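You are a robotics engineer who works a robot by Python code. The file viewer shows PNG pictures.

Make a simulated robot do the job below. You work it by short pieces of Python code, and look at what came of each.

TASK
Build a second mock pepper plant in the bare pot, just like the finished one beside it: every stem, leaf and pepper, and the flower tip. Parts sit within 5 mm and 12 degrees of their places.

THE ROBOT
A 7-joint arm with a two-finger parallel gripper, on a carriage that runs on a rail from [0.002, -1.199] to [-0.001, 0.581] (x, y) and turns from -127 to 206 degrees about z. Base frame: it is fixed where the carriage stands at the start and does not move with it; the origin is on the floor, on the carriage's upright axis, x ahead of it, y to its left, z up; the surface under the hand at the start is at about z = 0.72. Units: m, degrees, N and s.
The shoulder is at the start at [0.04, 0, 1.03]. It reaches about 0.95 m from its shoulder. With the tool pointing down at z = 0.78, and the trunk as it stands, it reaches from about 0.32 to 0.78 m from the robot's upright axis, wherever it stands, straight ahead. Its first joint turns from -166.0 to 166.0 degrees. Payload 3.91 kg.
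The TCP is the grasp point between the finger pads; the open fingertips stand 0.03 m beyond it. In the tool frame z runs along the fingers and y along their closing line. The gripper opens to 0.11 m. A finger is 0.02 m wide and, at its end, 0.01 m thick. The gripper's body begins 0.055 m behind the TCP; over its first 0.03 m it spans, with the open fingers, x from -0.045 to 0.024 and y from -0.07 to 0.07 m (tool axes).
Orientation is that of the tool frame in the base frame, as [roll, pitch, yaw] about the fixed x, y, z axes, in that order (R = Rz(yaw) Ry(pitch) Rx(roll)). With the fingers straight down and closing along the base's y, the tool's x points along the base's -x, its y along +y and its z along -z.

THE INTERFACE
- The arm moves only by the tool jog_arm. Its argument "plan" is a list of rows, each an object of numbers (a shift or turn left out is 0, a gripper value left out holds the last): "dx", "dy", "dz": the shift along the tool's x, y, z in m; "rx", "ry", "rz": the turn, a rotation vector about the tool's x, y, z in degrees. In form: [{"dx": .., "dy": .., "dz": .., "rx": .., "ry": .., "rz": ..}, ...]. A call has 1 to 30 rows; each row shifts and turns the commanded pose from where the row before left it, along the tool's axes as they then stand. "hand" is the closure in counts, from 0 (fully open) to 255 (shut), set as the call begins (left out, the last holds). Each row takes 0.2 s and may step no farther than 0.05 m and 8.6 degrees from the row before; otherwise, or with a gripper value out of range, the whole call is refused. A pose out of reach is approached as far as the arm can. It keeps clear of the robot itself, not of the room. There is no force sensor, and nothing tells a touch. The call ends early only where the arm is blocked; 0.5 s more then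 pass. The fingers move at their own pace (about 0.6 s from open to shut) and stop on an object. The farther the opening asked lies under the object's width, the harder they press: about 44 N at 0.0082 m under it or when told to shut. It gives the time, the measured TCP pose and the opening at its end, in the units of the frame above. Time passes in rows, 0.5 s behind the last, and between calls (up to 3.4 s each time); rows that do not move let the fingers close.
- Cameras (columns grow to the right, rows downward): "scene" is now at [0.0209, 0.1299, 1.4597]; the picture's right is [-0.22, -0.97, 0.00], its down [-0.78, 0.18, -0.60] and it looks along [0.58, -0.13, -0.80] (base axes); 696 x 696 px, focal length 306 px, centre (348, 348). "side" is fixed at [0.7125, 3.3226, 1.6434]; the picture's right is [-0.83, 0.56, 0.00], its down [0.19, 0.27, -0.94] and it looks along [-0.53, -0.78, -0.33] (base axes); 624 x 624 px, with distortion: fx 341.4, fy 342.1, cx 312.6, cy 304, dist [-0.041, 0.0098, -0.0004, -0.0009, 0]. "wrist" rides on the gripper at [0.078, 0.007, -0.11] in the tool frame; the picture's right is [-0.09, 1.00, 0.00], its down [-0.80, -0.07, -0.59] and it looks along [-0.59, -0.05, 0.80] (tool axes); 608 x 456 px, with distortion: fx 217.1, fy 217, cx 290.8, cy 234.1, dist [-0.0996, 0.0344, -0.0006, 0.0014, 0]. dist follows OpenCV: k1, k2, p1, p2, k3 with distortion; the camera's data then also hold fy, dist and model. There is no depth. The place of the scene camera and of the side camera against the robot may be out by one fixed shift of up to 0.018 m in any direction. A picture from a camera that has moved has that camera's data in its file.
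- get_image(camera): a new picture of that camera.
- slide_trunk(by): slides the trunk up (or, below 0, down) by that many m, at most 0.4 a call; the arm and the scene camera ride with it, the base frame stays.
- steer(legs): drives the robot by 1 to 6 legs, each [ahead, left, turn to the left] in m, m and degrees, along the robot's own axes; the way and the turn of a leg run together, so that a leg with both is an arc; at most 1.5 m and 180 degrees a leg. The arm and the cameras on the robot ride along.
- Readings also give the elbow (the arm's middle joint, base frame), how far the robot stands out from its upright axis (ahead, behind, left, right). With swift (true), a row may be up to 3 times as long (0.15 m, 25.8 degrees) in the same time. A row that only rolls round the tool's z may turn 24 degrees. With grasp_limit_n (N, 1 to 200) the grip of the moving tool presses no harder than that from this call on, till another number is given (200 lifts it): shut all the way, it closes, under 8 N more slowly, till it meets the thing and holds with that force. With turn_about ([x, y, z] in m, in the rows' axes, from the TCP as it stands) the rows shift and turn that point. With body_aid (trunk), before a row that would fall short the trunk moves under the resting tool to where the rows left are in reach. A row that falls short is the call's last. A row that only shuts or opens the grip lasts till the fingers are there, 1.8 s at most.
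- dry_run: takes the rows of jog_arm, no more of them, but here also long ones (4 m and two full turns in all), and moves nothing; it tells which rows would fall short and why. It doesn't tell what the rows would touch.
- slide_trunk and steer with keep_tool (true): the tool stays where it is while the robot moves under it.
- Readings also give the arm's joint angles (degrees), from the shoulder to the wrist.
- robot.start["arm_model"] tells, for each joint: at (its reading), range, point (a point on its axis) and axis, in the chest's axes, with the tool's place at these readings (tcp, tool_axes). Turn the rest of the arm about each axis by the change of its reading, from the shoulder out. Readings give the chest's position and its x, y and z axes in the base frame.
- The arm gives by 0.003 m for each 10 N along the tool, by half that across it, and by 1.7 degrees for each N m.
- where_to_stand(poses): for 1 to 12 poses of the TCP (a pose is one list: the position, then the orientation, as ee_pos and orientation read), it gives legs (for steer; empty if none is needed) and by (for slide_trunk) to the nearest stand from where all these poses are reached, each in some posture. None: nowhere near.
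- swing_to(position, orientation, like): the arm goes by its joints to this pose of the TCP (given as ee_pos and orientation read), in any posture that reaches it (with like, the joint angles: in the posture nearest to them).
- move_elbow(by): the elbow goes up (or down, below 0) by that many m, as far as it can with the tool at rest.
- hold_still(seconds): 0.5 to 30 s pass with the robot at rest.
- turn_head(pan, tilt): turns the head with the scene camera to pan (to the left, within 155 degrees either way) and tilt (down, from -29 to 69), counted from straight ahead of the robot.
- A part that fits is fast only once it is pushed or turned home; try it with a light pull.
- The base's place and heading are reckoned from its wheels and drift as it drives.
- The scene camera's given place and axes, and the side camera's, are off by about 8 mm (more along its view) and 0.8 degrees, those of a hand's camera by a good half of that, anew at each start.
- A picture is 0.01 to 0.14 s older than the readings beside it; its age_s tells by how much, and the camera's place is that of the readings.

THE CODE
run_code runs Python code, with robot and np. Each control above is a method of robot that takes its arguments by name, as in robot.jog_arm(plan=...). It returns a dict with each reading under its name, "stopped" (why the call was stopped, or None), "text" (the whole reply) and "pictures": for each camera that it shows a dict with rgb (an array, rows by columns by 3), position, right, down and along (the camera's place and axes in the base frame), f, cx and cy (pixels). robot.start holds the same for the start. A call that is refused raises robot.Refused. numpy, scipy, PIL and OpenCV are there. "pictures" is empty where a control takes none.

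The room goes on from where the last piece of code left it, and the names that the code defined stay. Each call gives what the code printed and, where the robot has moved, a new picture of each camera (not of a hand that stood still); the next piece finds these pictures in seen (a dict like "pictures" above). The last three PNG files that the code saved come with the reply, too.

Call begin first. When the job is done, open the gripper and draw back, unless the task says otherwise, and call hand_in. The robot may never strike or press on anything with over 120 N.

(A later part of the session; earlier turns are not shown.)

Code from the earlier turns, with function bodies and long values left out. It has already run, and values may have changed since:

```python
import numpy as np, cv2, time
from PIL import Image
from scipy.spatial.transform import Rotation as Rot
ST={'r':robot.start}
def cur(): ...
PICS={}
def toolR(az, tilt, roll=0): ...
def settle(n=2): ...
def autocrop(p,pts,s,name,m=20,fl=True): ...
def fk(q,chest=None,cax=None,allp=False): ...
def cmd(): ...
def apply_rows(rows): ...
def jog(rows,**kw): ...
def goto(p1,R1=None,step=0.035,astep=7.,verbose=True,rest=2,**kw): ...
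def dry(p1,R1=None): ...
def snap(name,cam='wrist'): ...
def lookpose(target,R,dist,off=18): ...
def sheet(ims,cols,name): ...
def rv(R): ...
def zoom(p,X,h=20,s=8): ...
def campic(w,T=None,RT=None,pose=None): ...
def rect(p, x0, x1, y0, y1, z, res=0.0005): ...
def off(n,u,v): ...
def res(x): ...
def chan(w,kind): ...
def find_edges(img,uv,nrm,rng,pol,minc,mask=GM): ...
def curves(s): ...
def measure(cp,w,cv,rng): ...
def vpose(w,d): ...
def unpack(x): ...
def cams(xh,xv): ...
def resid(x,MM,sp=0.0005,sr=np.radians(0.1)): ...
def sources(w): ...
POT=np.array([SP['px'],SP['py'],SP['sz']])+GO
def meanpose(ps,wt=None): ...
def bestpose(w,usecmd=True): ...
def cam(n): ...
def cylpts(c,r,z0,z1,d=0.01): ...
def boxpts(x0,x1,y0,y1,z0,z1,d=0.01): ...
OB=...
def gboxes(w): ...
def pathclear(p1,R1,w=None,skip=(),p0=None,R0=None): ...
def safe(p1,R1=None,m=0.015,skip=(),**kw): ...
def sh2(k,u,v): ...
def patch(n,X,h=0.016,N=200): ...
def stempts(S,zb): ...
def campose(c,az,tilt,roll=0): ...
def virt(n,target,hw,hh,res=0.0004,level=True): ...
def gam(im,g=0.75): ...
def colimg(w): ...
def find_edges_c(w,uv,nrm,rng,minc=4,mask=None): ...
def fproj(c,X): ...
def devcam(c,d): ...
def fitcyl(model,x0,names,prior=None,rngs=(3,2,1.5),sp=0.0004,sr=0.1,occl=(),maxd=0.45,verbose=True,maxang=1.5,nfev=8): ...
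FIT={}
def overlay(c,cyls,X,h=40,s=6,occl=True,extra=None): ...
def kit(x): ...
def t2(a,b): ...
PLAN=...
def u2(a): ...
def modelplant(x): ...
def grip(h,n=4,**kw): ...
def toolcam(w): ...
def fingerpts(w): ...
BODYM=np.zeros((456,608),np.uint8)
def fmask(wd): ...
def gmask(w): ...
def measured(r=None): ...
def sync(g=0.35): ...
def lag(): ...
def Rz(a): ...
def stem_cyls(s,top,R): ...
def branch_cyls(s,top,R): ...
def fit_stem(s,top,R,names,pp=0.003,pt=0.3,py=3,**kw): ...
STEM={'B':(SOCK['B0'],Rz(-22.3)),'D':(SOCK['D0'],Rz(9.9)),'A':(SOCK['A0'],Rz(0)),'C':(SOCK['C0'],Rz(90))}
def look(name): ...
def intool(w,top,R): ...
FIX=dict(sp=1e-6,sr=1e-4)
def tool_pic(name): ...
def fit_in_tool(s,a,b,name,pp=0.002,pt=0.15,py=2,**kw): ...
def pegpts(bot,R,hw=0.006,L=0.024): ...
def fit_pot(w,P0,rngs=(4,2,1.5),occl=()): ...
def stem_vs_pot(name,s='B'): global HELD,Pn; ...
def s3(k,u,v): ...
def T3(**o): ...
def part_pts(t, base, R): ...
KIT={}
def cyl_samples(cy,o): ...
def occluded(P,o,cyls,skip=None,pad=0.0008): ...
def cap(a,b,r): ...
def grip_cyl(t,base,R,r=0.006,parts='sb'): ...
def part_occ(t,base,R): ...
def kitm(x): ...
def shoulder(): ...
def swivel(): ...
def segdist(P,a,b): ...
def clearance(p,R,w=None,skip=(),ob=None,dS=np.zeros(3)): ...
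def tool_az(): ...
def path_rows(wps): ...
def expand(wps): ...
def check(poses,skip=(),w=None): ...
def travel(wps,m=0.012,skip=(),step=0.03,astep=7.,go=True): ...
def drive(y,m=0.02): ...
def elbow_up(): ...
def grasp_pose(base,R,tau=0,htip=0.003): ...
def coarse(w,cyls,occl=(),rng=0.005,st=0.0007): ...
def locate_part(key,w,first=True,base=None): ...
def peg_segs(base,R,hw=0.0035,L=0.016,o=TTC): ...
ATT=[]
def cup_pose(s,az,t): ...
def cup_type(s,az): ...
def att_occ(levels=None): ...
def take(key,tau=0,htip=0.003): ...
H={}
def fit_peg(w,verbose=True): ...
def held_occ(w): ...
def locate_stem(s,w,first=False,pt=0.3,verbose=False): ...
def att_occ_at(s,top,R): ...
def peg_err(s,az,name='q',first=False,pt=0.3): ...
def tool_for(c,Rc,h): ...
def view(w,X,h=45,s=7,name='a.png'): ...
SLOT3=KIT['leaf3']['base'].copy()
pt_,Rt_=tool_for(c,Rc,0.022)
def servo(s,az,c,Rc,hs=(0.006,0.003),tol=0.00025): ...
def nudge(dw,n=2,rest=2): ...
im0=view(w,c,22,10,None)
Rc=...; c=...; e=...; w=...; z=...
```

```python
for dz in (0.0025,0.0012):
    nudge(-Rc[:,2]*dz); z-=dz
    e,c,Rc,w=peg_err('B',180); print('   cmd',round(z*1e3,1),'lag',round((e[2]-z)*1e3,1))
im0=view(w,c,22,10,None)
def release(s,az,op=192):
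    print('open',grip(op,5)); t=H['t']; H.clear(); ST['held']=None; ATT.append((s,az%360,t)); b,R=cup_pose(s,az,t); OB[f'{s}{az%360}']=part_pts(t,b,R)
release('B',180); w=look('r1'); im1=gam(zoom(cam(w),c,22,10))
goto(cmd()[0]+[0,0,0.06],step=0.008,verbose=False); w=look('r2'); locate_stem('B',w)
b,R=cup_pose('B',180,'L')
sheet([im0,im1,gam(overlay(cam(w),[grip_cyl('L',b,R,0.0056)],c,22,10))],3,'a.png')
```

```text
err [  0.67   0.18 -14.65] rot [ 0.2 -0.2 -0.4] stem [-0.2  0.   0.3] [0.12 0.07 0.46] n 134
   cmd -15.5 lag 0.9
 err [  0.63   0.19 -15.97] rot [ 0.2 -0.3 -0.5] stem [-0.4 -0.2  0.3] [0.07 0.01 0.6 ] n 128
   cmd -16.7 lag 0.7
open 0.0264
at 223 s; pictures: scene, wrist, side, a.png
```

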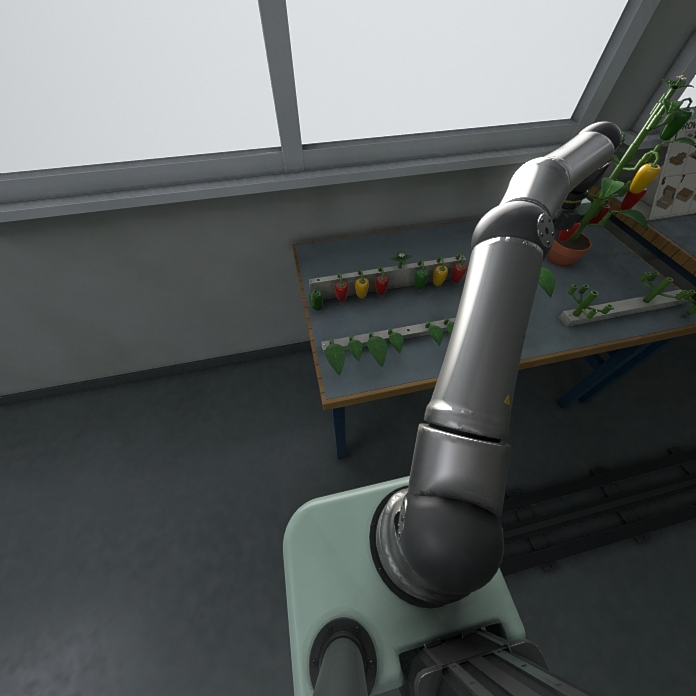

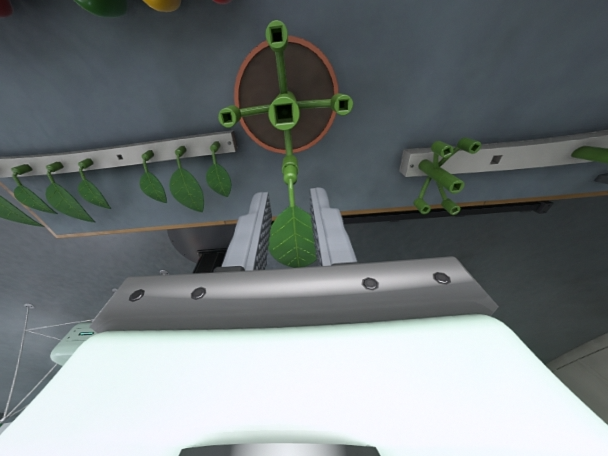

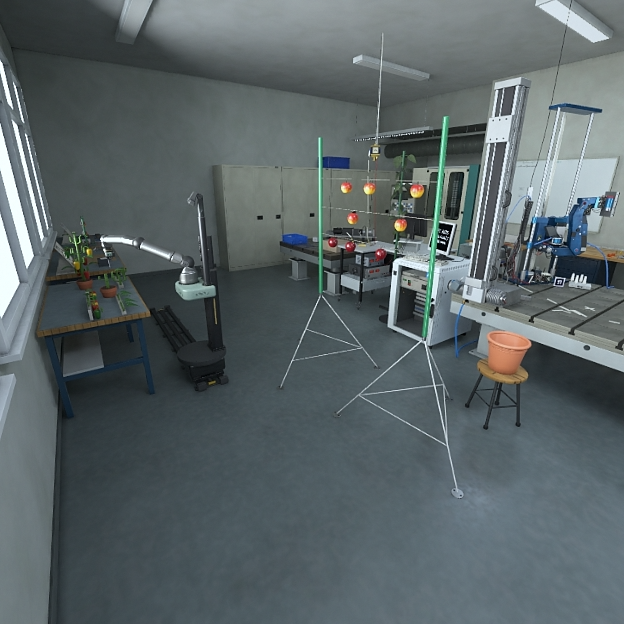

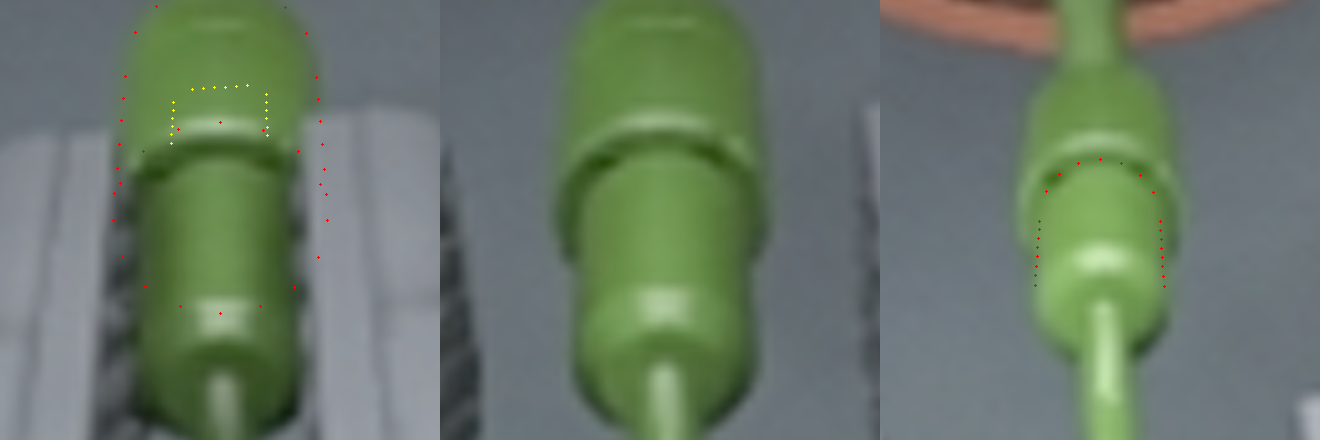

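```python
def hover_part(key,tau,az,via=(),htip=0.003,m=0.012):
    d=KIT[key]; pg,Rg=grasp_pose(d['base'],d['R'],tau,htip)
    travel(list(via)+[(pg+[0,0,0.10],az,-tau),(pg+[0,0,0.045],az,-tau)],skip=(key,),m=m)
def pick_here(key,tau,htip=0.003,force=20,lift=0.05,m=0.006):
    d=KIT[key]; w=look('p1'); b=locate_part(key,w); pg,Rg=grasp_pose(b,d['R'],tau,htip)
    c=pathclear(pg,Rg,skip=(key,'lrack','prack')); print(' descent clearance',c)
    if c[0]<m: raise RuntimeError('clearance')
    goto(pg+[0,0,0.045],Rg,verbose=False,rest=1); goto(pg+[0,0,0.002],Rg,step=0.008,verbose=False,rest=3)
    for i in range(3):
        w=look('p2'); b=locate_part(key,w,False,b); pg,Rg=grasp_pose(b,d['R'],tau,htip); e=pg-cmd()[0]; print(' to go',(e*1e3).round(2))
        if i and np.abs(e).max()<0.0006: break
        nudge(e)
    im=gam(overlay(FIT['cams']['p2'],FIT['cyls'],b+[0,0,0.01],22,10))
    hb=intool(w,b,d['R'])[0]
    wd=grip(255,7,grasp_limit_n=force); print(' width',wd)
    if not 0.009<wd<0.0135: raise RuntimeError('bad grip')
    goto(cmd()[0]+[0,0,0.022],step=0.003,verbose=False); l=lag()
    if abs(l[0][2])>3: raise RuntimeError(f'stuck {l}')
    goto(cmd()[0]+[0,0,lift],step=0.012,verbose=False); w=look('p4')
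    take(key,tau,htip); H['base']=H['base']+H['R'][:,2]*((hb-H['base'])@H['R'][:,2]); H['base']=fit_peg(w)
    t=toolcam(w); print(' held',(H['base']*1e3).round(2),'width',ST['r']['gripper_width'])
    return [im,gam(overlay(t,peg_segs(H['base'],H['R']),H['base'],22,10))]
drive(0.40)
hover_part('leaf0',8,-179.8,via=[([0.53,0.20,1.0],-180,-8)])
sheet(pick_here('leaf0',8),2,'a.png')
```

```text
base [-0.0007, 0.4045, -0.5] (0.0332, 'B180', 'fing-')
clear (0.0171, 'B180', 'body2') q [-5.0, 50.5, -41.5, 101.0, 54.8, 43.3, 113.4] pos [0.5457, 0.1792, 0.8191]
 part leaf0 shift [-0.93  0.16 -0.81] own [ 0.46  0.04 -0.  ] n 23
 descent clearance (0.0169, 'B180', 'body2')
 part leaf0 shift [-0.52 -0.68 -1.1 ] own [ 0.38  0.07 -0.  ] n 21
 to go [ 1.33 -1.25 -3.04]
 part leaf0 shift [-1.17 -0.31 -1.17] own [ 0.25  0.01 -0.  ] n 21
 to go [-0.21  0.56 -0.38]
 width 0.0108
 peg [-0.11 -0.11] [6, 5, 6]
 held [-0.37 -0.11 33.37] width 0.0108
at 240 s; pictures: scene, wrist, side, a.png
```

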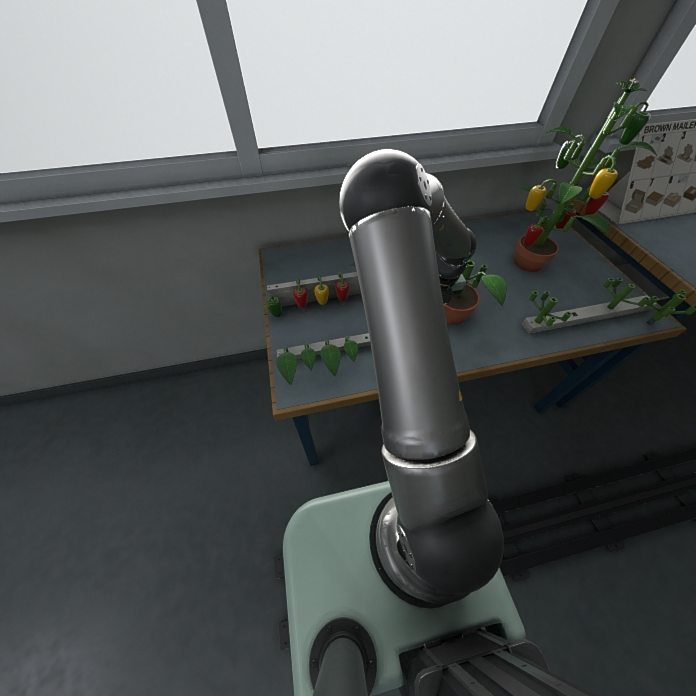

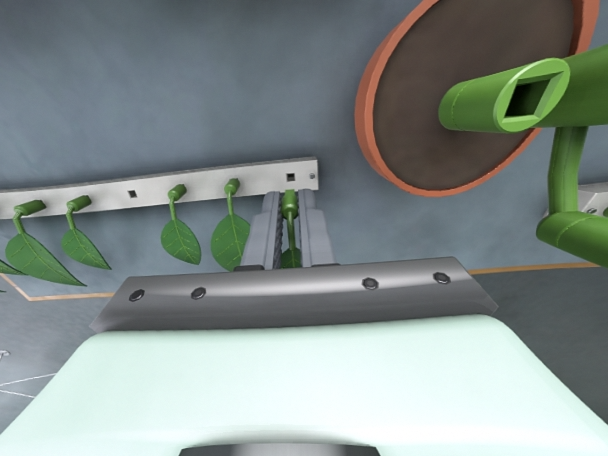

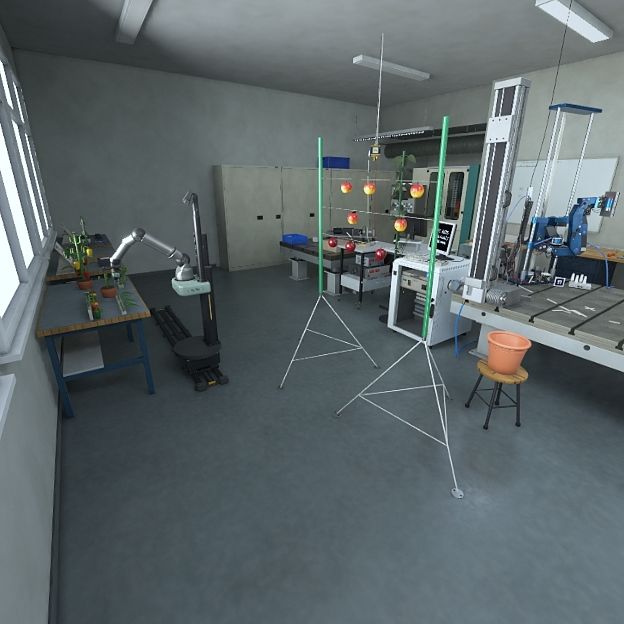

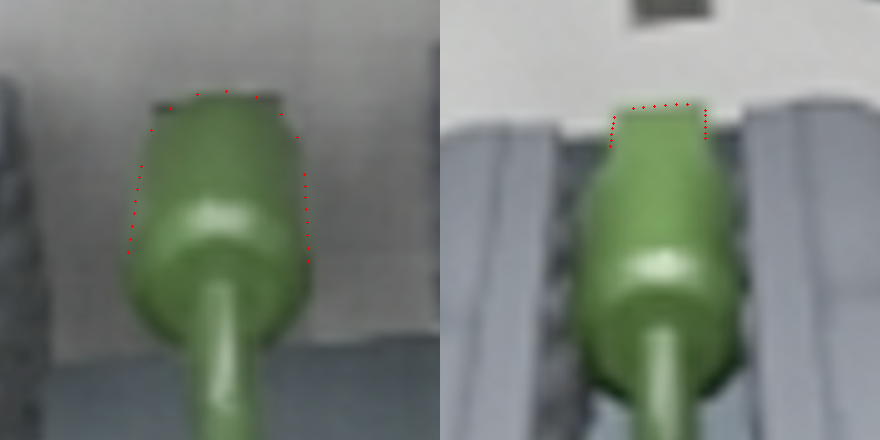

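```python
RS={'sh':np.zeros(3)}
def rack_err(first=False):
    w=look('q'); nb=['leaf1','leaf2','leaf4','leaf5']; sh=RS['sh']
    oc=sum([part_occ(KIT[k]['t'],KIT[k]['base']+sh,KIT[k]['R']) for k in nb],[])+held_occ(w)
    mk=lambda s:[grip_cyl(KIT[k]['t'],KIT[k]['base']+s,KIT[k]['R'],0.0057) for k in nb]
    if first: sh=sh+coarse(w,mk(sh),oc)
    sh=sh+fitcyl(lambda x:mk(sh+x),np.zeros(3),[w],prior=[0.002,0.002,0.001],occl=oc,rngs=(2,1.5),verbose=False,**FIX); RS['sh']=sh
    c=SLOT3+sh; Rc=Rz(180.2); p,R=w['pose']; e=Rc.T@(p+R@(H['base']-H['R'][:,2]*0.016)-c); print(' err',(e*1e3).round(2),'sh',(sh*1e3).round(1))
    return e,c,Rc,w
pt_,Rt_=tool_for(SLOT3,Rz(180.2),0.025)
travel([(np.r_[pt_[:2],0.86],-179.8,-8),(pt_,-179.8,-8)],m=0.008)
e,c,Rc,w=rack_err(True)
sq=np.concatenate([np.linspace(c+Rc@[a*0.005,b*0.005,0],c+Rc@[-b*0.005,a*0.005,0],6) for a,b in ((1,1),(-1,1),(-1,-1),(1,-1))])
Image.fromarray(overlay(cam(w),[],c,15,16,extra=sq)).save('a.png')
```

```text
clear (0.0255, 'lrack', 'held') q [-26.5, 46.2, -42.0, 111.2, 56.8, 36.4, 127.3] pos [0.5454, 0.3499, 0.8178]
 err [-0.89  1.67 26.96] sh [-0.8 -0.4 -0.9]
at 243 s; pictures: scene, wrist, side, a.png
```

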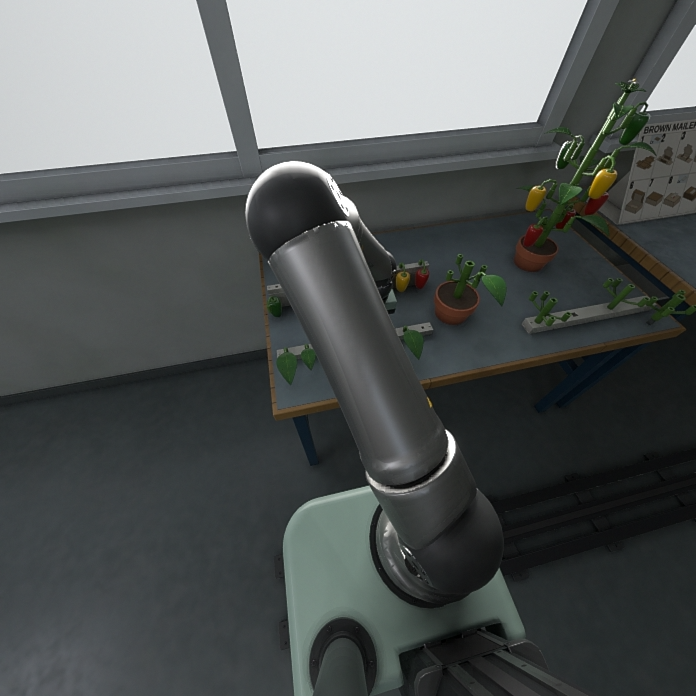

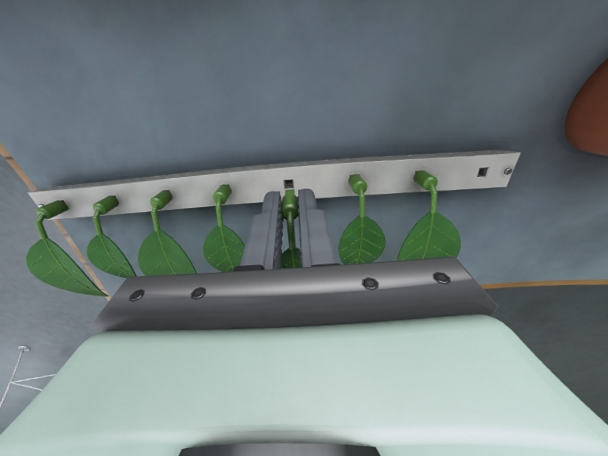

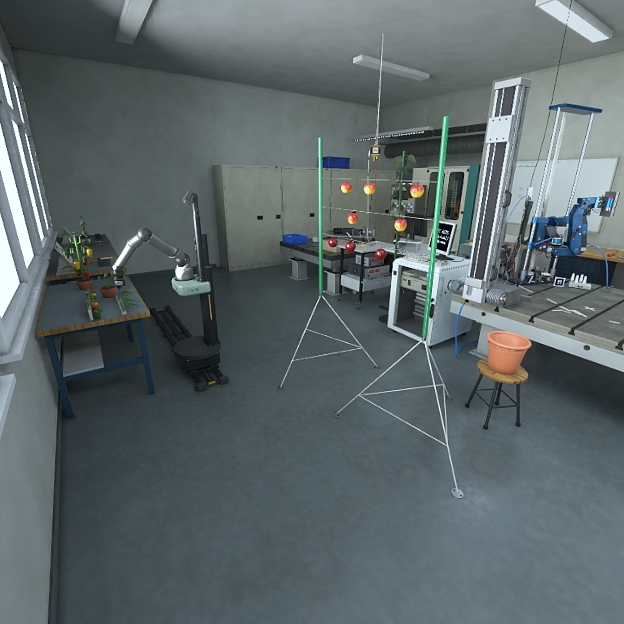

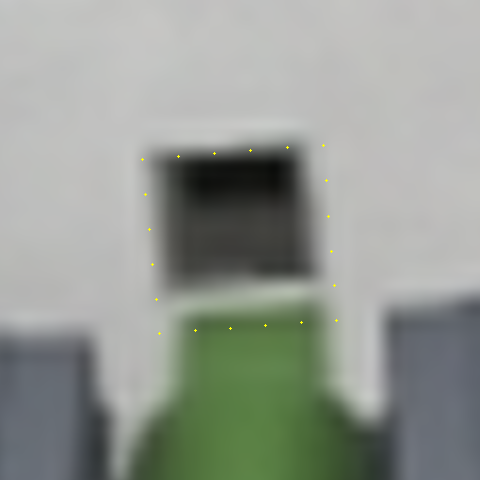

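```python
SLOT3=SLOT3+[0.0003,0,0]
def insert(errf,e,c,Rc,depth=0.016,tol=0.0006,over=0.0005):
    p,R=tool_for(c,Rc,0.008) if H['t'] not in PLAN else stem_tool_for(c,Rc,0.008)
    goto(p,R,step=0.005,verbose=False); e,c,Rc,w=errf()
    for att in range(4):
        for h in (0.005,0.002):
            nudge(Rc@np.array([-0.8*e[0],-0.8*e[1],h-e[2]])); e,c,Rc,w=errf()
        if np.abs(e[:2]).max()<tol: break
        nudge(Rc@np.array([-0.5*e[0],-0.5*e[1],0.008-e[2]])); e,c,Rc,w=errf()
    else: raise RuntimeError('servo did not converge')
    z=e[2]; goals=[-0.0012,-0.004]+list(np.arange(-0.008,-depth+0.0025,-0.0045))+[-depth+0.0015,-depth-over]
    for i,g in enumerate(goals):
        k=0.5 if i==0 else 0.3
        nudge(Rc@np.array([-k*e[0],-k*e[1],g-z])); z=g; e,c,Rc,w=errf(); lg=e[2]-z
        if lg>0.0019 and z>-depth+0.001:
            nudge(Rc[:,2]*(lg+0.001)); raise RuntimeError(f'resistance at {z} lag {lg}')
    print(' final depth',round(-e[2]*1e3,1)); return e,c,Rc,w
e,c,Rc,w=insert(rack_err,e,c,Rc)
print(grip(192,5)); H.clear(); ST['held']=None
KIT['leaf3']=dict(t='l',base=SLOT3-[0.0003,0,0],R=Rz(180.2)); OB['leaf3']=part_pts('l',SLOT3,Rz(180.2))
goto(cmd()[0]+[0,0,0.06],step=0.008,verbose=False); w=look('r2'); locate_part('leaf3',w)
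```

```text
err [ 0.08 -1.44  6.63] sh [-0.9 -0.8 -0.3]
 err [ 0.43 -0.49  4.56] sh [-0.6 -0.7 -0.5]
 err [-0.1  -0.26  1.83] sh [-0.6 -0.2 -0.7]
 err [-0.16 -0.28 -0.23] sh [-1.1 -0.3 -0.8]
 err [-0.18 -0.52 -3.82] sh [-0.8  0.2 -0.6]
 err [ 0.01  0.02 -7.64] sh [-0.6 -0.2 -0.7]
 err [ -0.16  -0.26 -11.34] sh [-0.8 -0.3 -0.7]
 err [ -0.06  -0.19 -14.24] sh [-0.7 -0.6 -0. ]
 err [ -0.03  -0.13 -16.5 ] sh [-1.2 -0.4 -0.3]
 final depth 16.5
0.0266
 part leaf3 shift [-0.92 -0.45 -0.6 ] own [ 0.36 -0.11 -0.  ] n 23
at 255 s; pictures: scene, wrist, side
```

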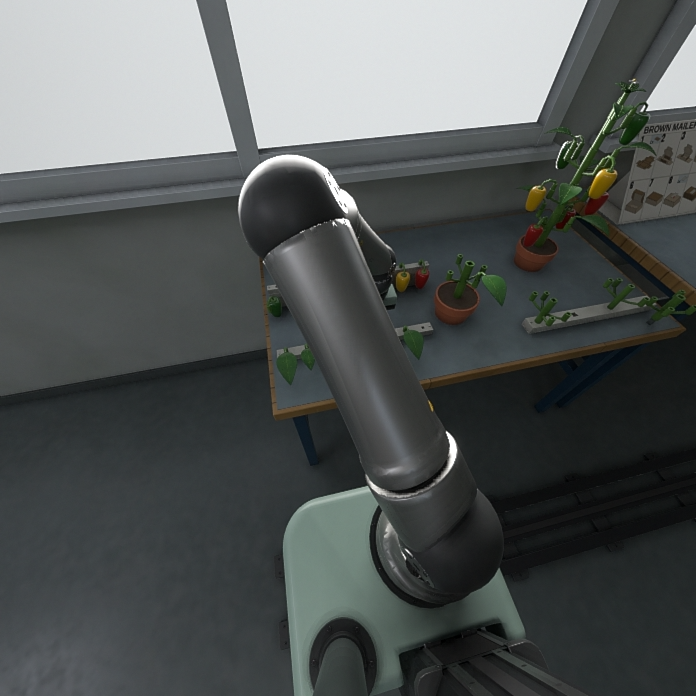

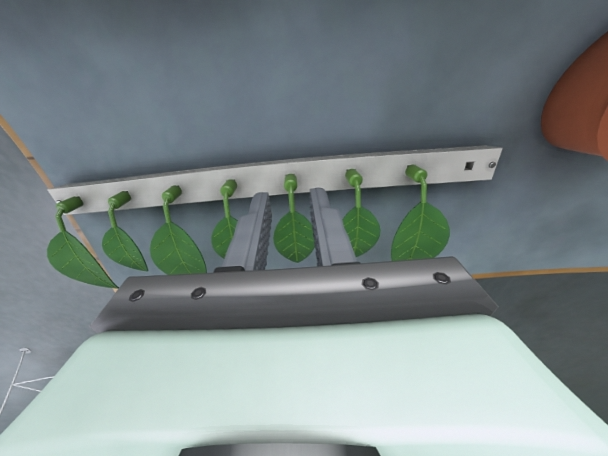

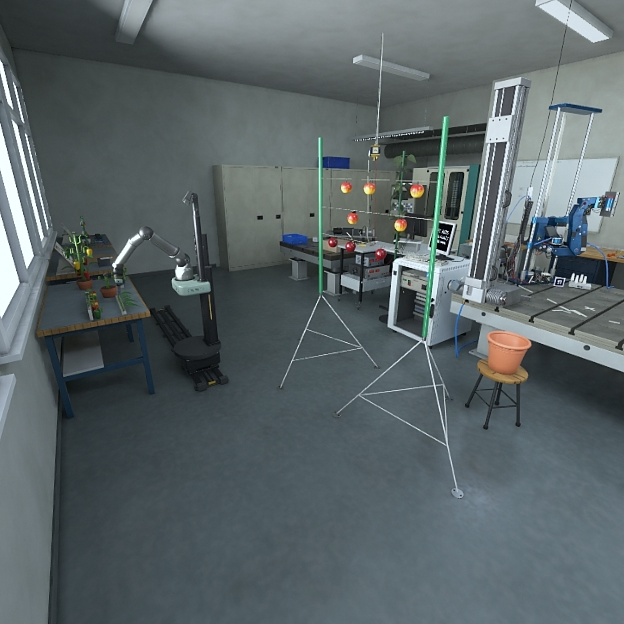

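```python
travel([([0.58,0.36,0.97],-179.8,-8)])
drive(0.26)
hover_part('pep0',8,-179.8,via=[([0.72,0.17,0.97],-179.8,-8)])
sheet(pick_here('pep0',8,htip=0.0028,force=25,lift=0.06),2,'a.png')
```

```text
clear (0.0467, 'leaf3', 'fing+') q [-35.5, 37.6, -55.5, 100.5, 40.3, 54.3, 144.3] pos [0.5793, 0.3603, 0.969]
base [-0.0031, 0.2578, -0.5] (0.0869, 'stemB', 'fing+')
clear (0.0446, 'pep1', 'fing-') q [-5.9, 68.0, -44.5, 50.2, 46.5, 67.4, 150.1] pos [0.7554, 0.1202, 0.8779]
 part pep0 shift [-1.06 -0.19  0.23] own [ 0.33 -0.04  0.  ] n 23
 descent clearance (0.0297, 'pep1', 'fing-')
 part pep0 shift [-1.47 -1.02 -0.22] own [ 0.36 -0.02 -0.  ] n 21
 to go [ 0.55 -0.95 -1.69]
 part pep0 shift [-1.49 -0.36 -0.42] own [ 0.27  0.01 -0.  ] n 21
 to go [-1.14  0.15 -0.99]
 part pep0 shift [-1.57 -0.05 -0.61] own [ 0.21  0.02 -0.  ] n 21
 to go [-0.15 -0.12 -0.09]
 width 0.0105
 peg [-0.2   0.19] [6, 6, 6]
 held [-0.21  0.19 32.9 ] width 0.0105
at 272 s; pictures: scene, wrist, side, a.png
```

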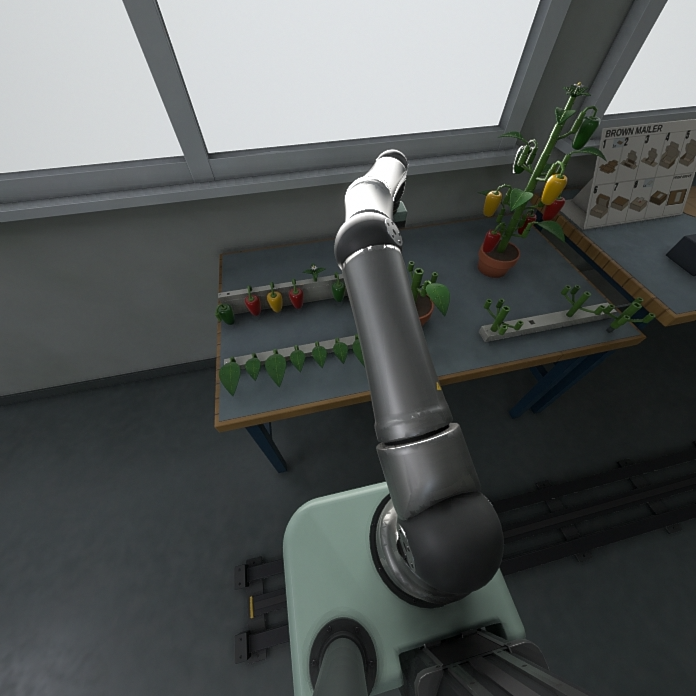

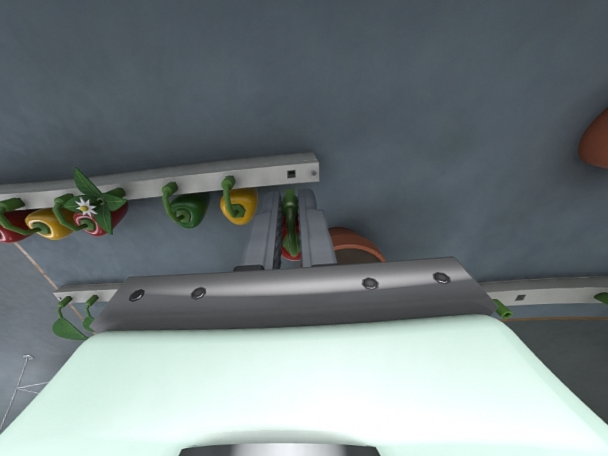

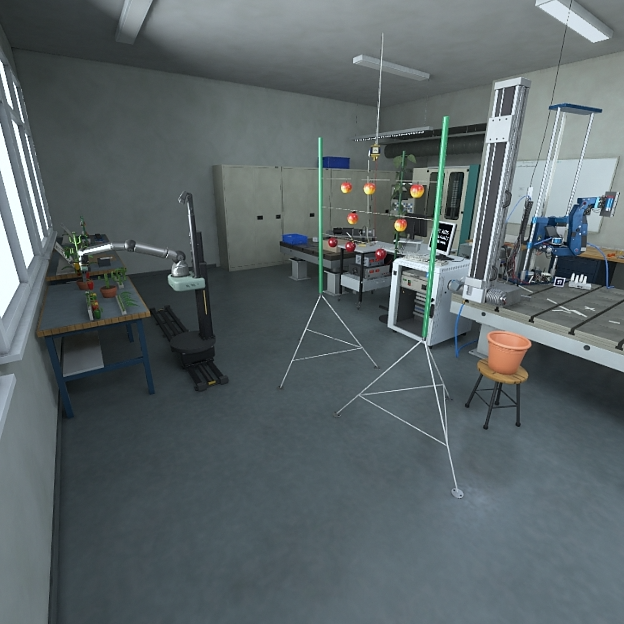

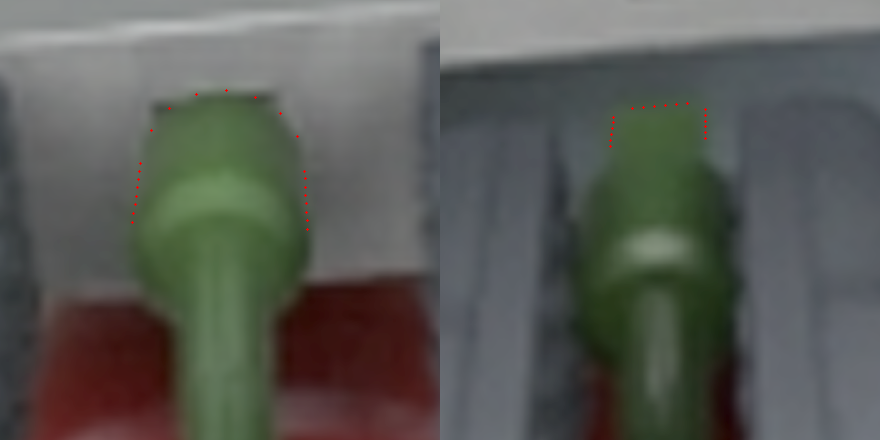

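```python
def hover_cup(s,az,via=(),m=0.012,hi=None):
    t=cup_type(s,az); assert t==H['t'],(t,H['t'])
    c,Rc=cup_pose(s,az,t); pt_,Rt_=tool_for(c,Rc,0.022)
    hi=hi or pt_[2]+(0.05 if t in 'Ll' else 0.10)
    travel(list(via)+[(np.r_[pt_[:2],hi],az,-H['tau'])],m=m)
    w=look('h1'); H['base']=fit_peg(w); im=gam(overlay(toolcam(w),peg_segs(H['base'],H['R']),H['base'],22,8))
    locate_stem(s,w,True); c,Rc=cup_pose(s,az,t); pt_,Rt_=tool_for(c,Rc,0.022)
    travel([(pt_,az,-H['tau'])],m=0.006,step=0.015)
    return im
def plug(s,az,over=0.0005):
    e,c,Rc,w=peg_err(s,az,first=True)
    e,c,Rc,w=insert(lambda:peg_err(s,az),e,c,Rc,over=over); im0=view(w,c,22,8,None)
    release(s,az); goto(cmd()[0]+[0,0,0.06],step=0.008,verbose=False); w=look('r2'); locate_stem(s,w)
    t=cup_type(s,az); b,R=cup_pose(s,az,t); print('stem now',((STEM[s][0]-POT-[0,0,PLAN[s]['z']])*1e3).round(1),rv(STEM[s][1]).round(2))
    return [im0,gam(overlay(cam(w),[grip_cyl(t,b,R,0.0056)],b,22,8))]
im=hover_cup('B',-90,via=[([0.73,0.13,1.0],-179.8,-8),([0.68,0.12,1.07],-160,-8)],hi=1.07)
sheet([im]+plug('B',-90),3,'a.png')
```

```text
clear (0.0299, 'prack', 'held') q [9.1, 42.7, -33.7, 61.2, 28.8, 86.9, 50.6] pos [0.6045, 0.0066, 1.0713]
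 peg [ 0.01 -0.23] [6, 6, 6]
clear (0.0101, 'stemB', 'held') q [7.5, 46.8, -33.3, 71.9, 31.8, 74.0, 46.1] pos [0.6026, 0.0063, 0.9656]
 err [ 0.14 -1.29 21.88] rot [ 0.3  0.2 -0.6] stem [ 0.3 -0.2  0.2] [-0.13  0.27  0.47] n 113
 err [0.24 1.53 7.4 ] rot [-0.1 -0.2 -0.1] stem [-0.4 -0.1  0.4] [0.02 0.32 0.57] n 116
 err [-0.01  0.7   4.48] rot [-0.2  0.1 -0. ] stem [-0.3 -0.3  0.9] [-0.25  0.28  0.41] n 112
 err [0.03 0.72 1.9 ] rot [-0.2  0.2  0. ] stem [-0.1 -0.2  0.9] [-0.41  0.29  0.41] n 112
 err [-0.24 -0.35  8.13] rot [-0. -0.  0.] stem [0.3 0.  0.3] [-0.18  0.44  0.4 ] n 112
 err [ 0.31 -0.58  5.33] rot [-0.1  0.1 -0. ] stem [0.5 0.2 0.2] [-0.29  0.33  0.45] n 110
 err [-0.23 -0.39  1.07] rot [-0.1  0.1 -0. ] stem [0.6 0.2 0.9] [-0.3   0.36  0.42] n 114
 err [-0.01 -0.36 -0.33] rot [-0. -0. -0.] stem [0.6 0.1 0.3] [-0.17  0.43  0.43] n 116
 err [ 0.32 -0.25 -2.44] rot [-0.1  0.  -0.1] stem [0.6 0.6 0.4] [-0.25  0.33  0.49] n 106
 err [ 0.33 -0.44 -7.28] rot [-0.1  0.3 -0.9] stem [0.2 0.6 0.6] [-0.47  0.33  1.35] n 110
 err [  0.08  -0.33 -12.38] rot [-0.1  0.5 -0.6] stem [0.2 0.  1. ] [-0.7   0.36  1.02] n 114
 err [  0.04  -0.18 -14.27] rot [-0.1  0.4 -0.4] stem [ 0.2 -0.2  1.1] [-0.64  0.4   0.82] n 108
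 err [  0.12  -0.09 -15.48] rot [ 0.  -0.1 -0.2] stem [ 0.5 -0.5  0.8] [-0.27  0.44  0.58] n 105
 final depth 15.5
open 0.0269
stem now [ 0.5 -0.3  0.8] [-0.44  0.22  0.5 ]
at 294 s; pictures: scene, wrist, side, a.png
```

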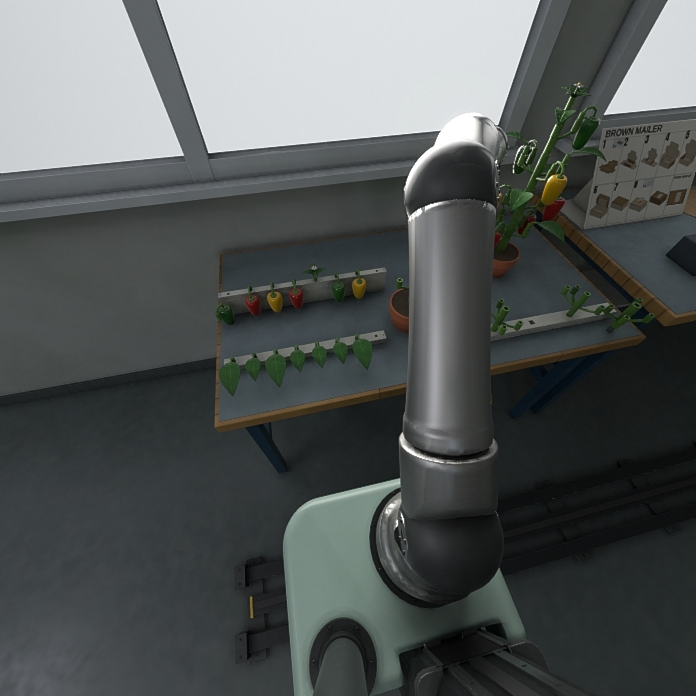

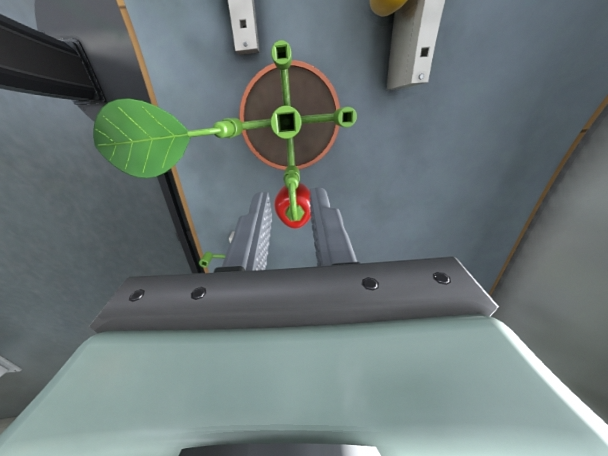

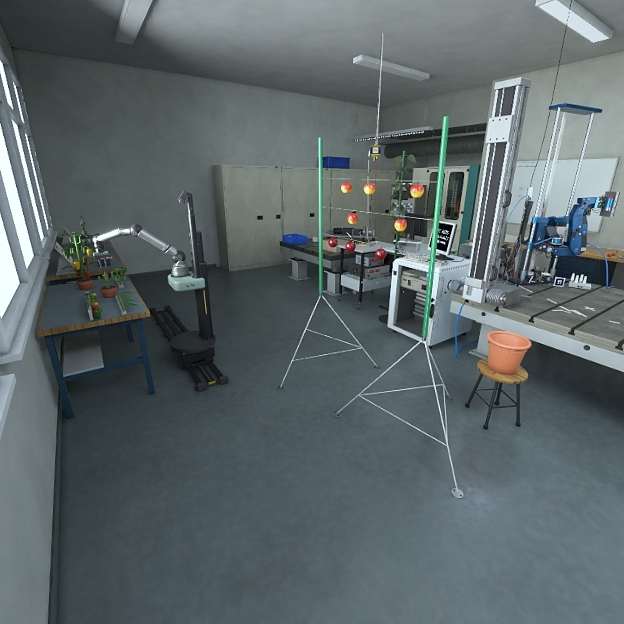

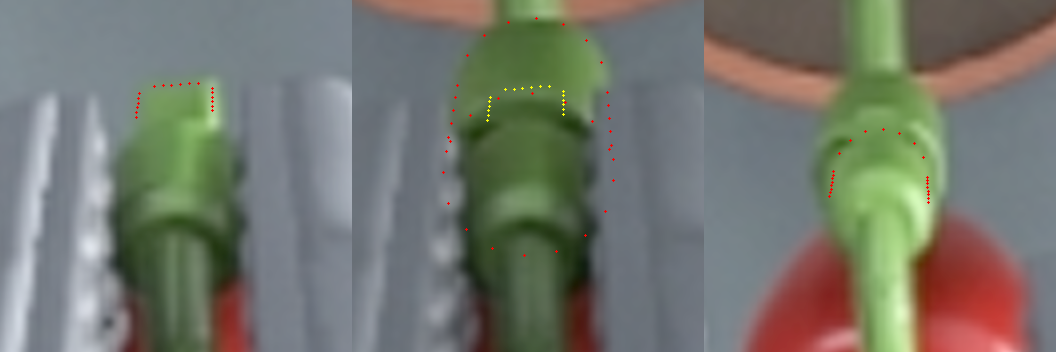

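```python
def peg_err(s,az,name='q',first=False,pt=0.3):
    w=look(name); locate_stem(s,w,first,pt); c,Rc=cup_pose(s,az,cup_type(s,az)); p,R=w['pose']
    tip=p+R@(H['base']-H['R'][:,2]*0.016); e=Rc.T@(tip-c); rr=rv(Rc.T@R@H['R'])
    print(' e',(e*1e3).round(1).tolist(),rr.round(1).tolist(),end=';')
    return e,c,Rc,w
travel([([0.59,0.03,1.05],-90,-4),([0.55,0.24,1.02],-150,0)])
drive(0.38)
hover_part('leaf1',0,-179.8)
ims=pick_here('leaf1',0)
ims.append(hover_cup('B',0,via=[([0.55,0.26,1.03],-179.8,0),([0.60,0.20,1.03],-60,0)],hi=1.03))
sheet(ims+plug('B',0),5,'a.png')
```

```text
clear (0.0477, 'B270', 'fing+') q [-37.6, 31.9, -54.0, 97.0, 27.8, 66.0, 125.5] pos [0.5507, 0.2413, 1.0191]
base [0.001, 0.3756, -0.1] (0.1429, 'stemB', 'fing+')
clear (0.0316, 'leaf2', 'fing-') q [-17.3, 52.1, -45.3, 101.0, 48.3, 48.4, 128.2] pos [0.5501, 0.2356, 0.8193]
 part leaf1 shift [-0.31  0.26 -0.2 ] own [ 0.42 -0.02 -0.  ] n 23
 descent clearance (0.0219, 'leaf2', 'fb-')
 part leaf1 shift [-0.49 -0.12 -1.17] own [ 0.21  0.02 -0.  ] n 23
 to go [ 0.36 -0.41 -3.79]
 part leaf1 shift [-0.65 -0.29 -0.76] own [ 0.24 -0.07 -0.  ] n 22
 to go [ 0.31 -0.22  0.62]
 part leaf1 shift [-0.7  -0.37 -0.61] own [ 0.32 -0.04 -0.  ] n 22
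 to go [ 0.32 -0.27  0.6 ]
 width 0.0106
 peg [-0.21  0.13] [6, 6, 6]
 held [ 0.21  0.13 32.4 ] width 0.0106
clear (0.058, 'leaf2', 'held') q [21.6, 54.6, -15.6, 40.3, 12.7, 86.5, -31.8] pos [0.6529, 0.0607, 1.0295]
 peg [ 0.02 -0.16] [6, 6, 6]
clear (0.021, 'stemB', 'held') q [19.8, 55.5, -17.6, 48.5, 15.0, 77.5, -33.3] pos [0.6537, 0.0607, 0.9728]
 e [1.7, 0.4, 21.5] [-0.1, -0.4, -0.8]; e [-0.7, -0.2, 8.1] [0.1, -0.0, 0.2]; e [0.5, -0.4, 5.9] [0.0, -0.0, 0.2]; e [-0.3, 1.3, 0.8] [0.1, -0.0, 0.3]; e [0.3, 0.2, 7.3] [0.1, -0.0, 0.3]; e [0.3, 0.3, 6.2] [0.1, -0.1, 0.4]; e [-0.8, -0.1, 1.5] [0.0, -0.1, 0.2]; e [-0.2, -0.2, 7.3] [0.1, -0.0, 0.3]; e [0.4, -0.2, 6.1] [0.1, -0.1, 0.4]; e [-0.4, -0.3, 1.9] [0.1, -0.1, 0.2]; e [-0.1, 0.7, -0.5] [0.1, -0.1, 0.4]; e [0.2, 0.1, -4.6] [0.1, -0.0, -0.1]; e [0.2, 0.1, -8.4] [0.2, -0.0, -0.0]; e [0.2, -0.1, -12.5] [-0.0, -0.1, 0.1]; e [0.2, 0.0, -12.8] [0.1, -0.3, 0.4]; e [0.2, -0.0, -14.5] [0.2, -0.5, 0.4]; final depth 14.5
open 0.0266
stem now [ 0.6 -0.6  1.1] [0.01 0.33 0.45]
at 343 s; pictures: scene, wrist, side
```

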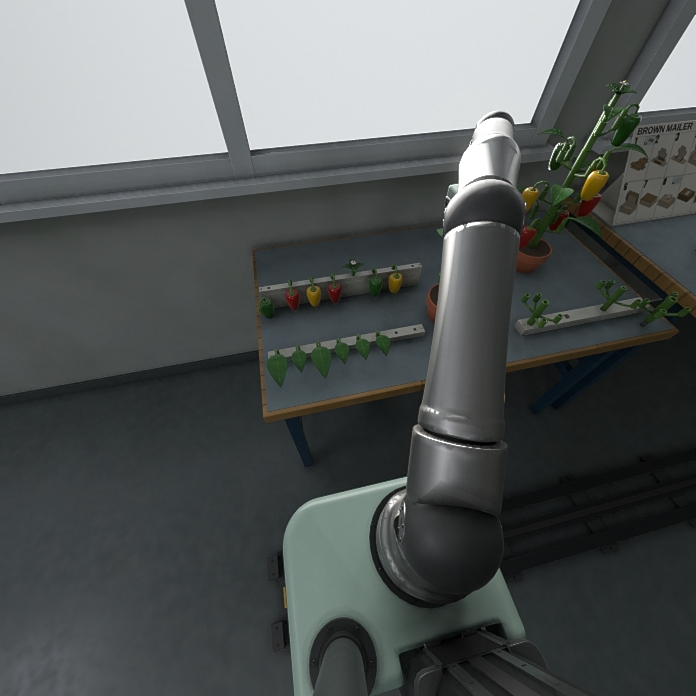

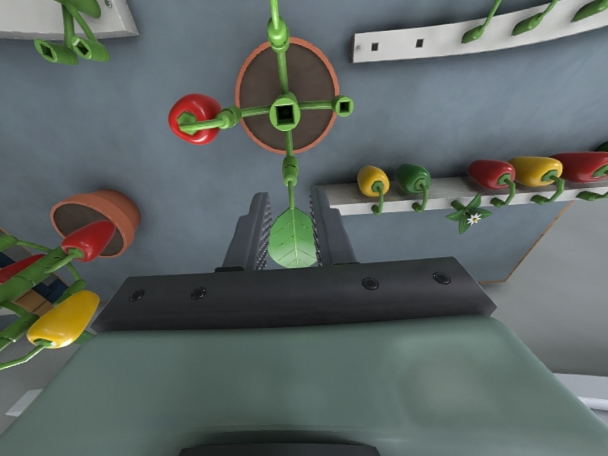

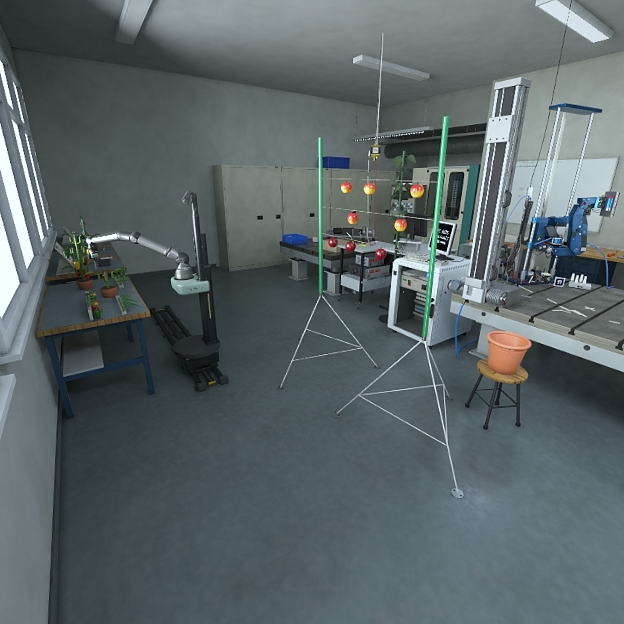

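```python
b,R=cup_pose('B',0,'L'); im=gam(overlay(cam(PICS['r2']),[grip_cyl('L',b,R,0.0056)],b,22,10))
travel([([0.64,0.10,1.06],0,0),([0.62,0.36,1.03],-100,-8)])
drive(0.50)
hover_part('pep4',8,-179.8,via=[([0.70,0.385,0.98],-179.8,-8)])
sheet([im]+pick_here('pep4',8,htip=0.0028,force=25,lift=0.07),3,'a.png')
```

```text
clear (0.0453, 'B0', 'fing-') q [-18.1, 35.2, -34.3, 81.2, 28.4, 71.2, 78.6] pos [0.619, 0.36, 1.0284]
base [-0.0014, 0.5049, -0.2] (0.3281, 'B0', 'arm')
clear (0.0121, 'pep3', 'fing+') q [-8.4, 66.9, -44.7, 52.3, 46.3, 66.7, 150.8] pos [0.7533, 0.3845, 0.8778]
 part pep4 shift [ 0.03 -0.57 -0.52] own [ 0.58 -0.1  -0.  ] n 23
 descent clearance (0.0011, 'pep3', 'fb+')
Traceback (most recent call last):
  File "code59", line 6, in <module>
    sheet([im]+pick_here('pep4',8,htip=0.0028,force=25,lift=0.07),3,'a.png')
               ~~~~~~~~~^^^^^^^^^^^^^^^^^^^^^^^^^^^^^^^^^^^^^^^^^
  File "code53", line 8, in pick_here
    if c[0]<m: raise RuntimeError('clearance')
               ^^^^^^^^^^^^^^^^^^^^^^^^^^^^^^^
RuntimeError: clearance
at 355 s; pictures: scene, wrist, side
```

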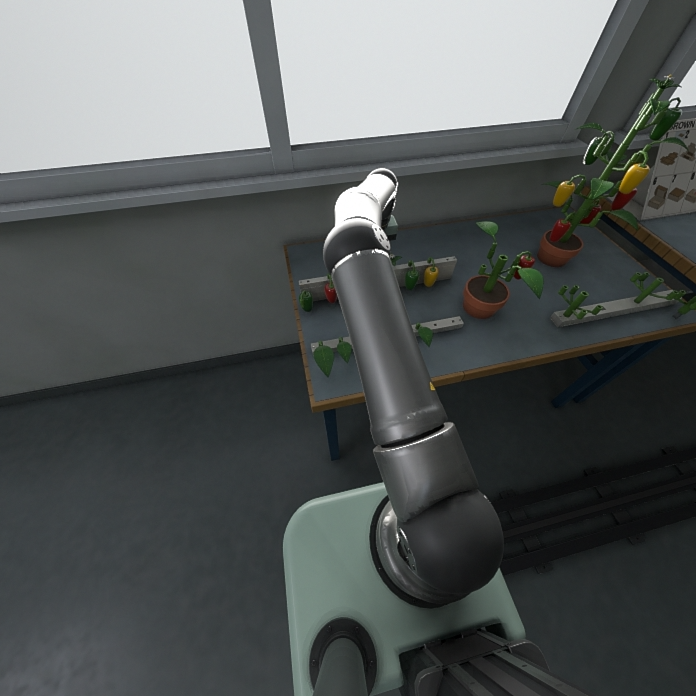

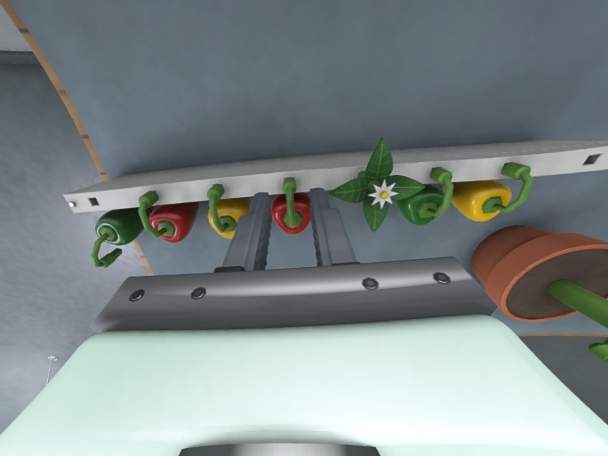

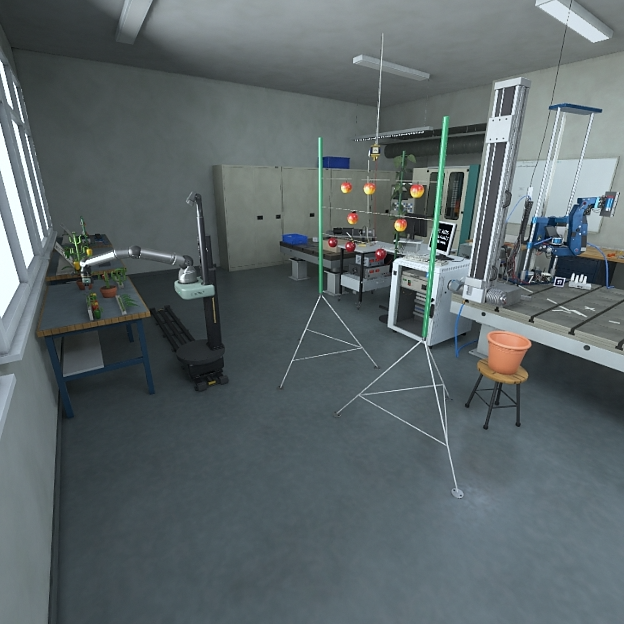

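```python
print(grip(214,5))
sheet([im]+pick_here('pep4',8,htip=0.0028,force=25,lift=0.07,m=0.004),3,'a.png')
```

```text
0.0175
 part pep4 shift [-0.26 -1.01 -0.83] own [ 0.6  -0.11 -0.  ] n 23
 descent clearance (0.0052, 'pep3', 'fb+')
 part pep4 shift [-0.43 -1.74 -0.57] own [ 0.38 -0.43 -0.  ] n 21
 to go [-0.25 -2.03 -2.  ]
 part pep4 shift [-0.18 -1.32 -0.51] own [ 0.3  -0.36 -0.  ] n 22
 to go [-0.07 -0.44  0.42]
 width 0.0109
 peg [-0.69  0.02] [6, 6, 6]
 held [ 0.35  0.02 32.46] width 0.0109
at 366 s; pictures: scene, wrist, side, a.png
```

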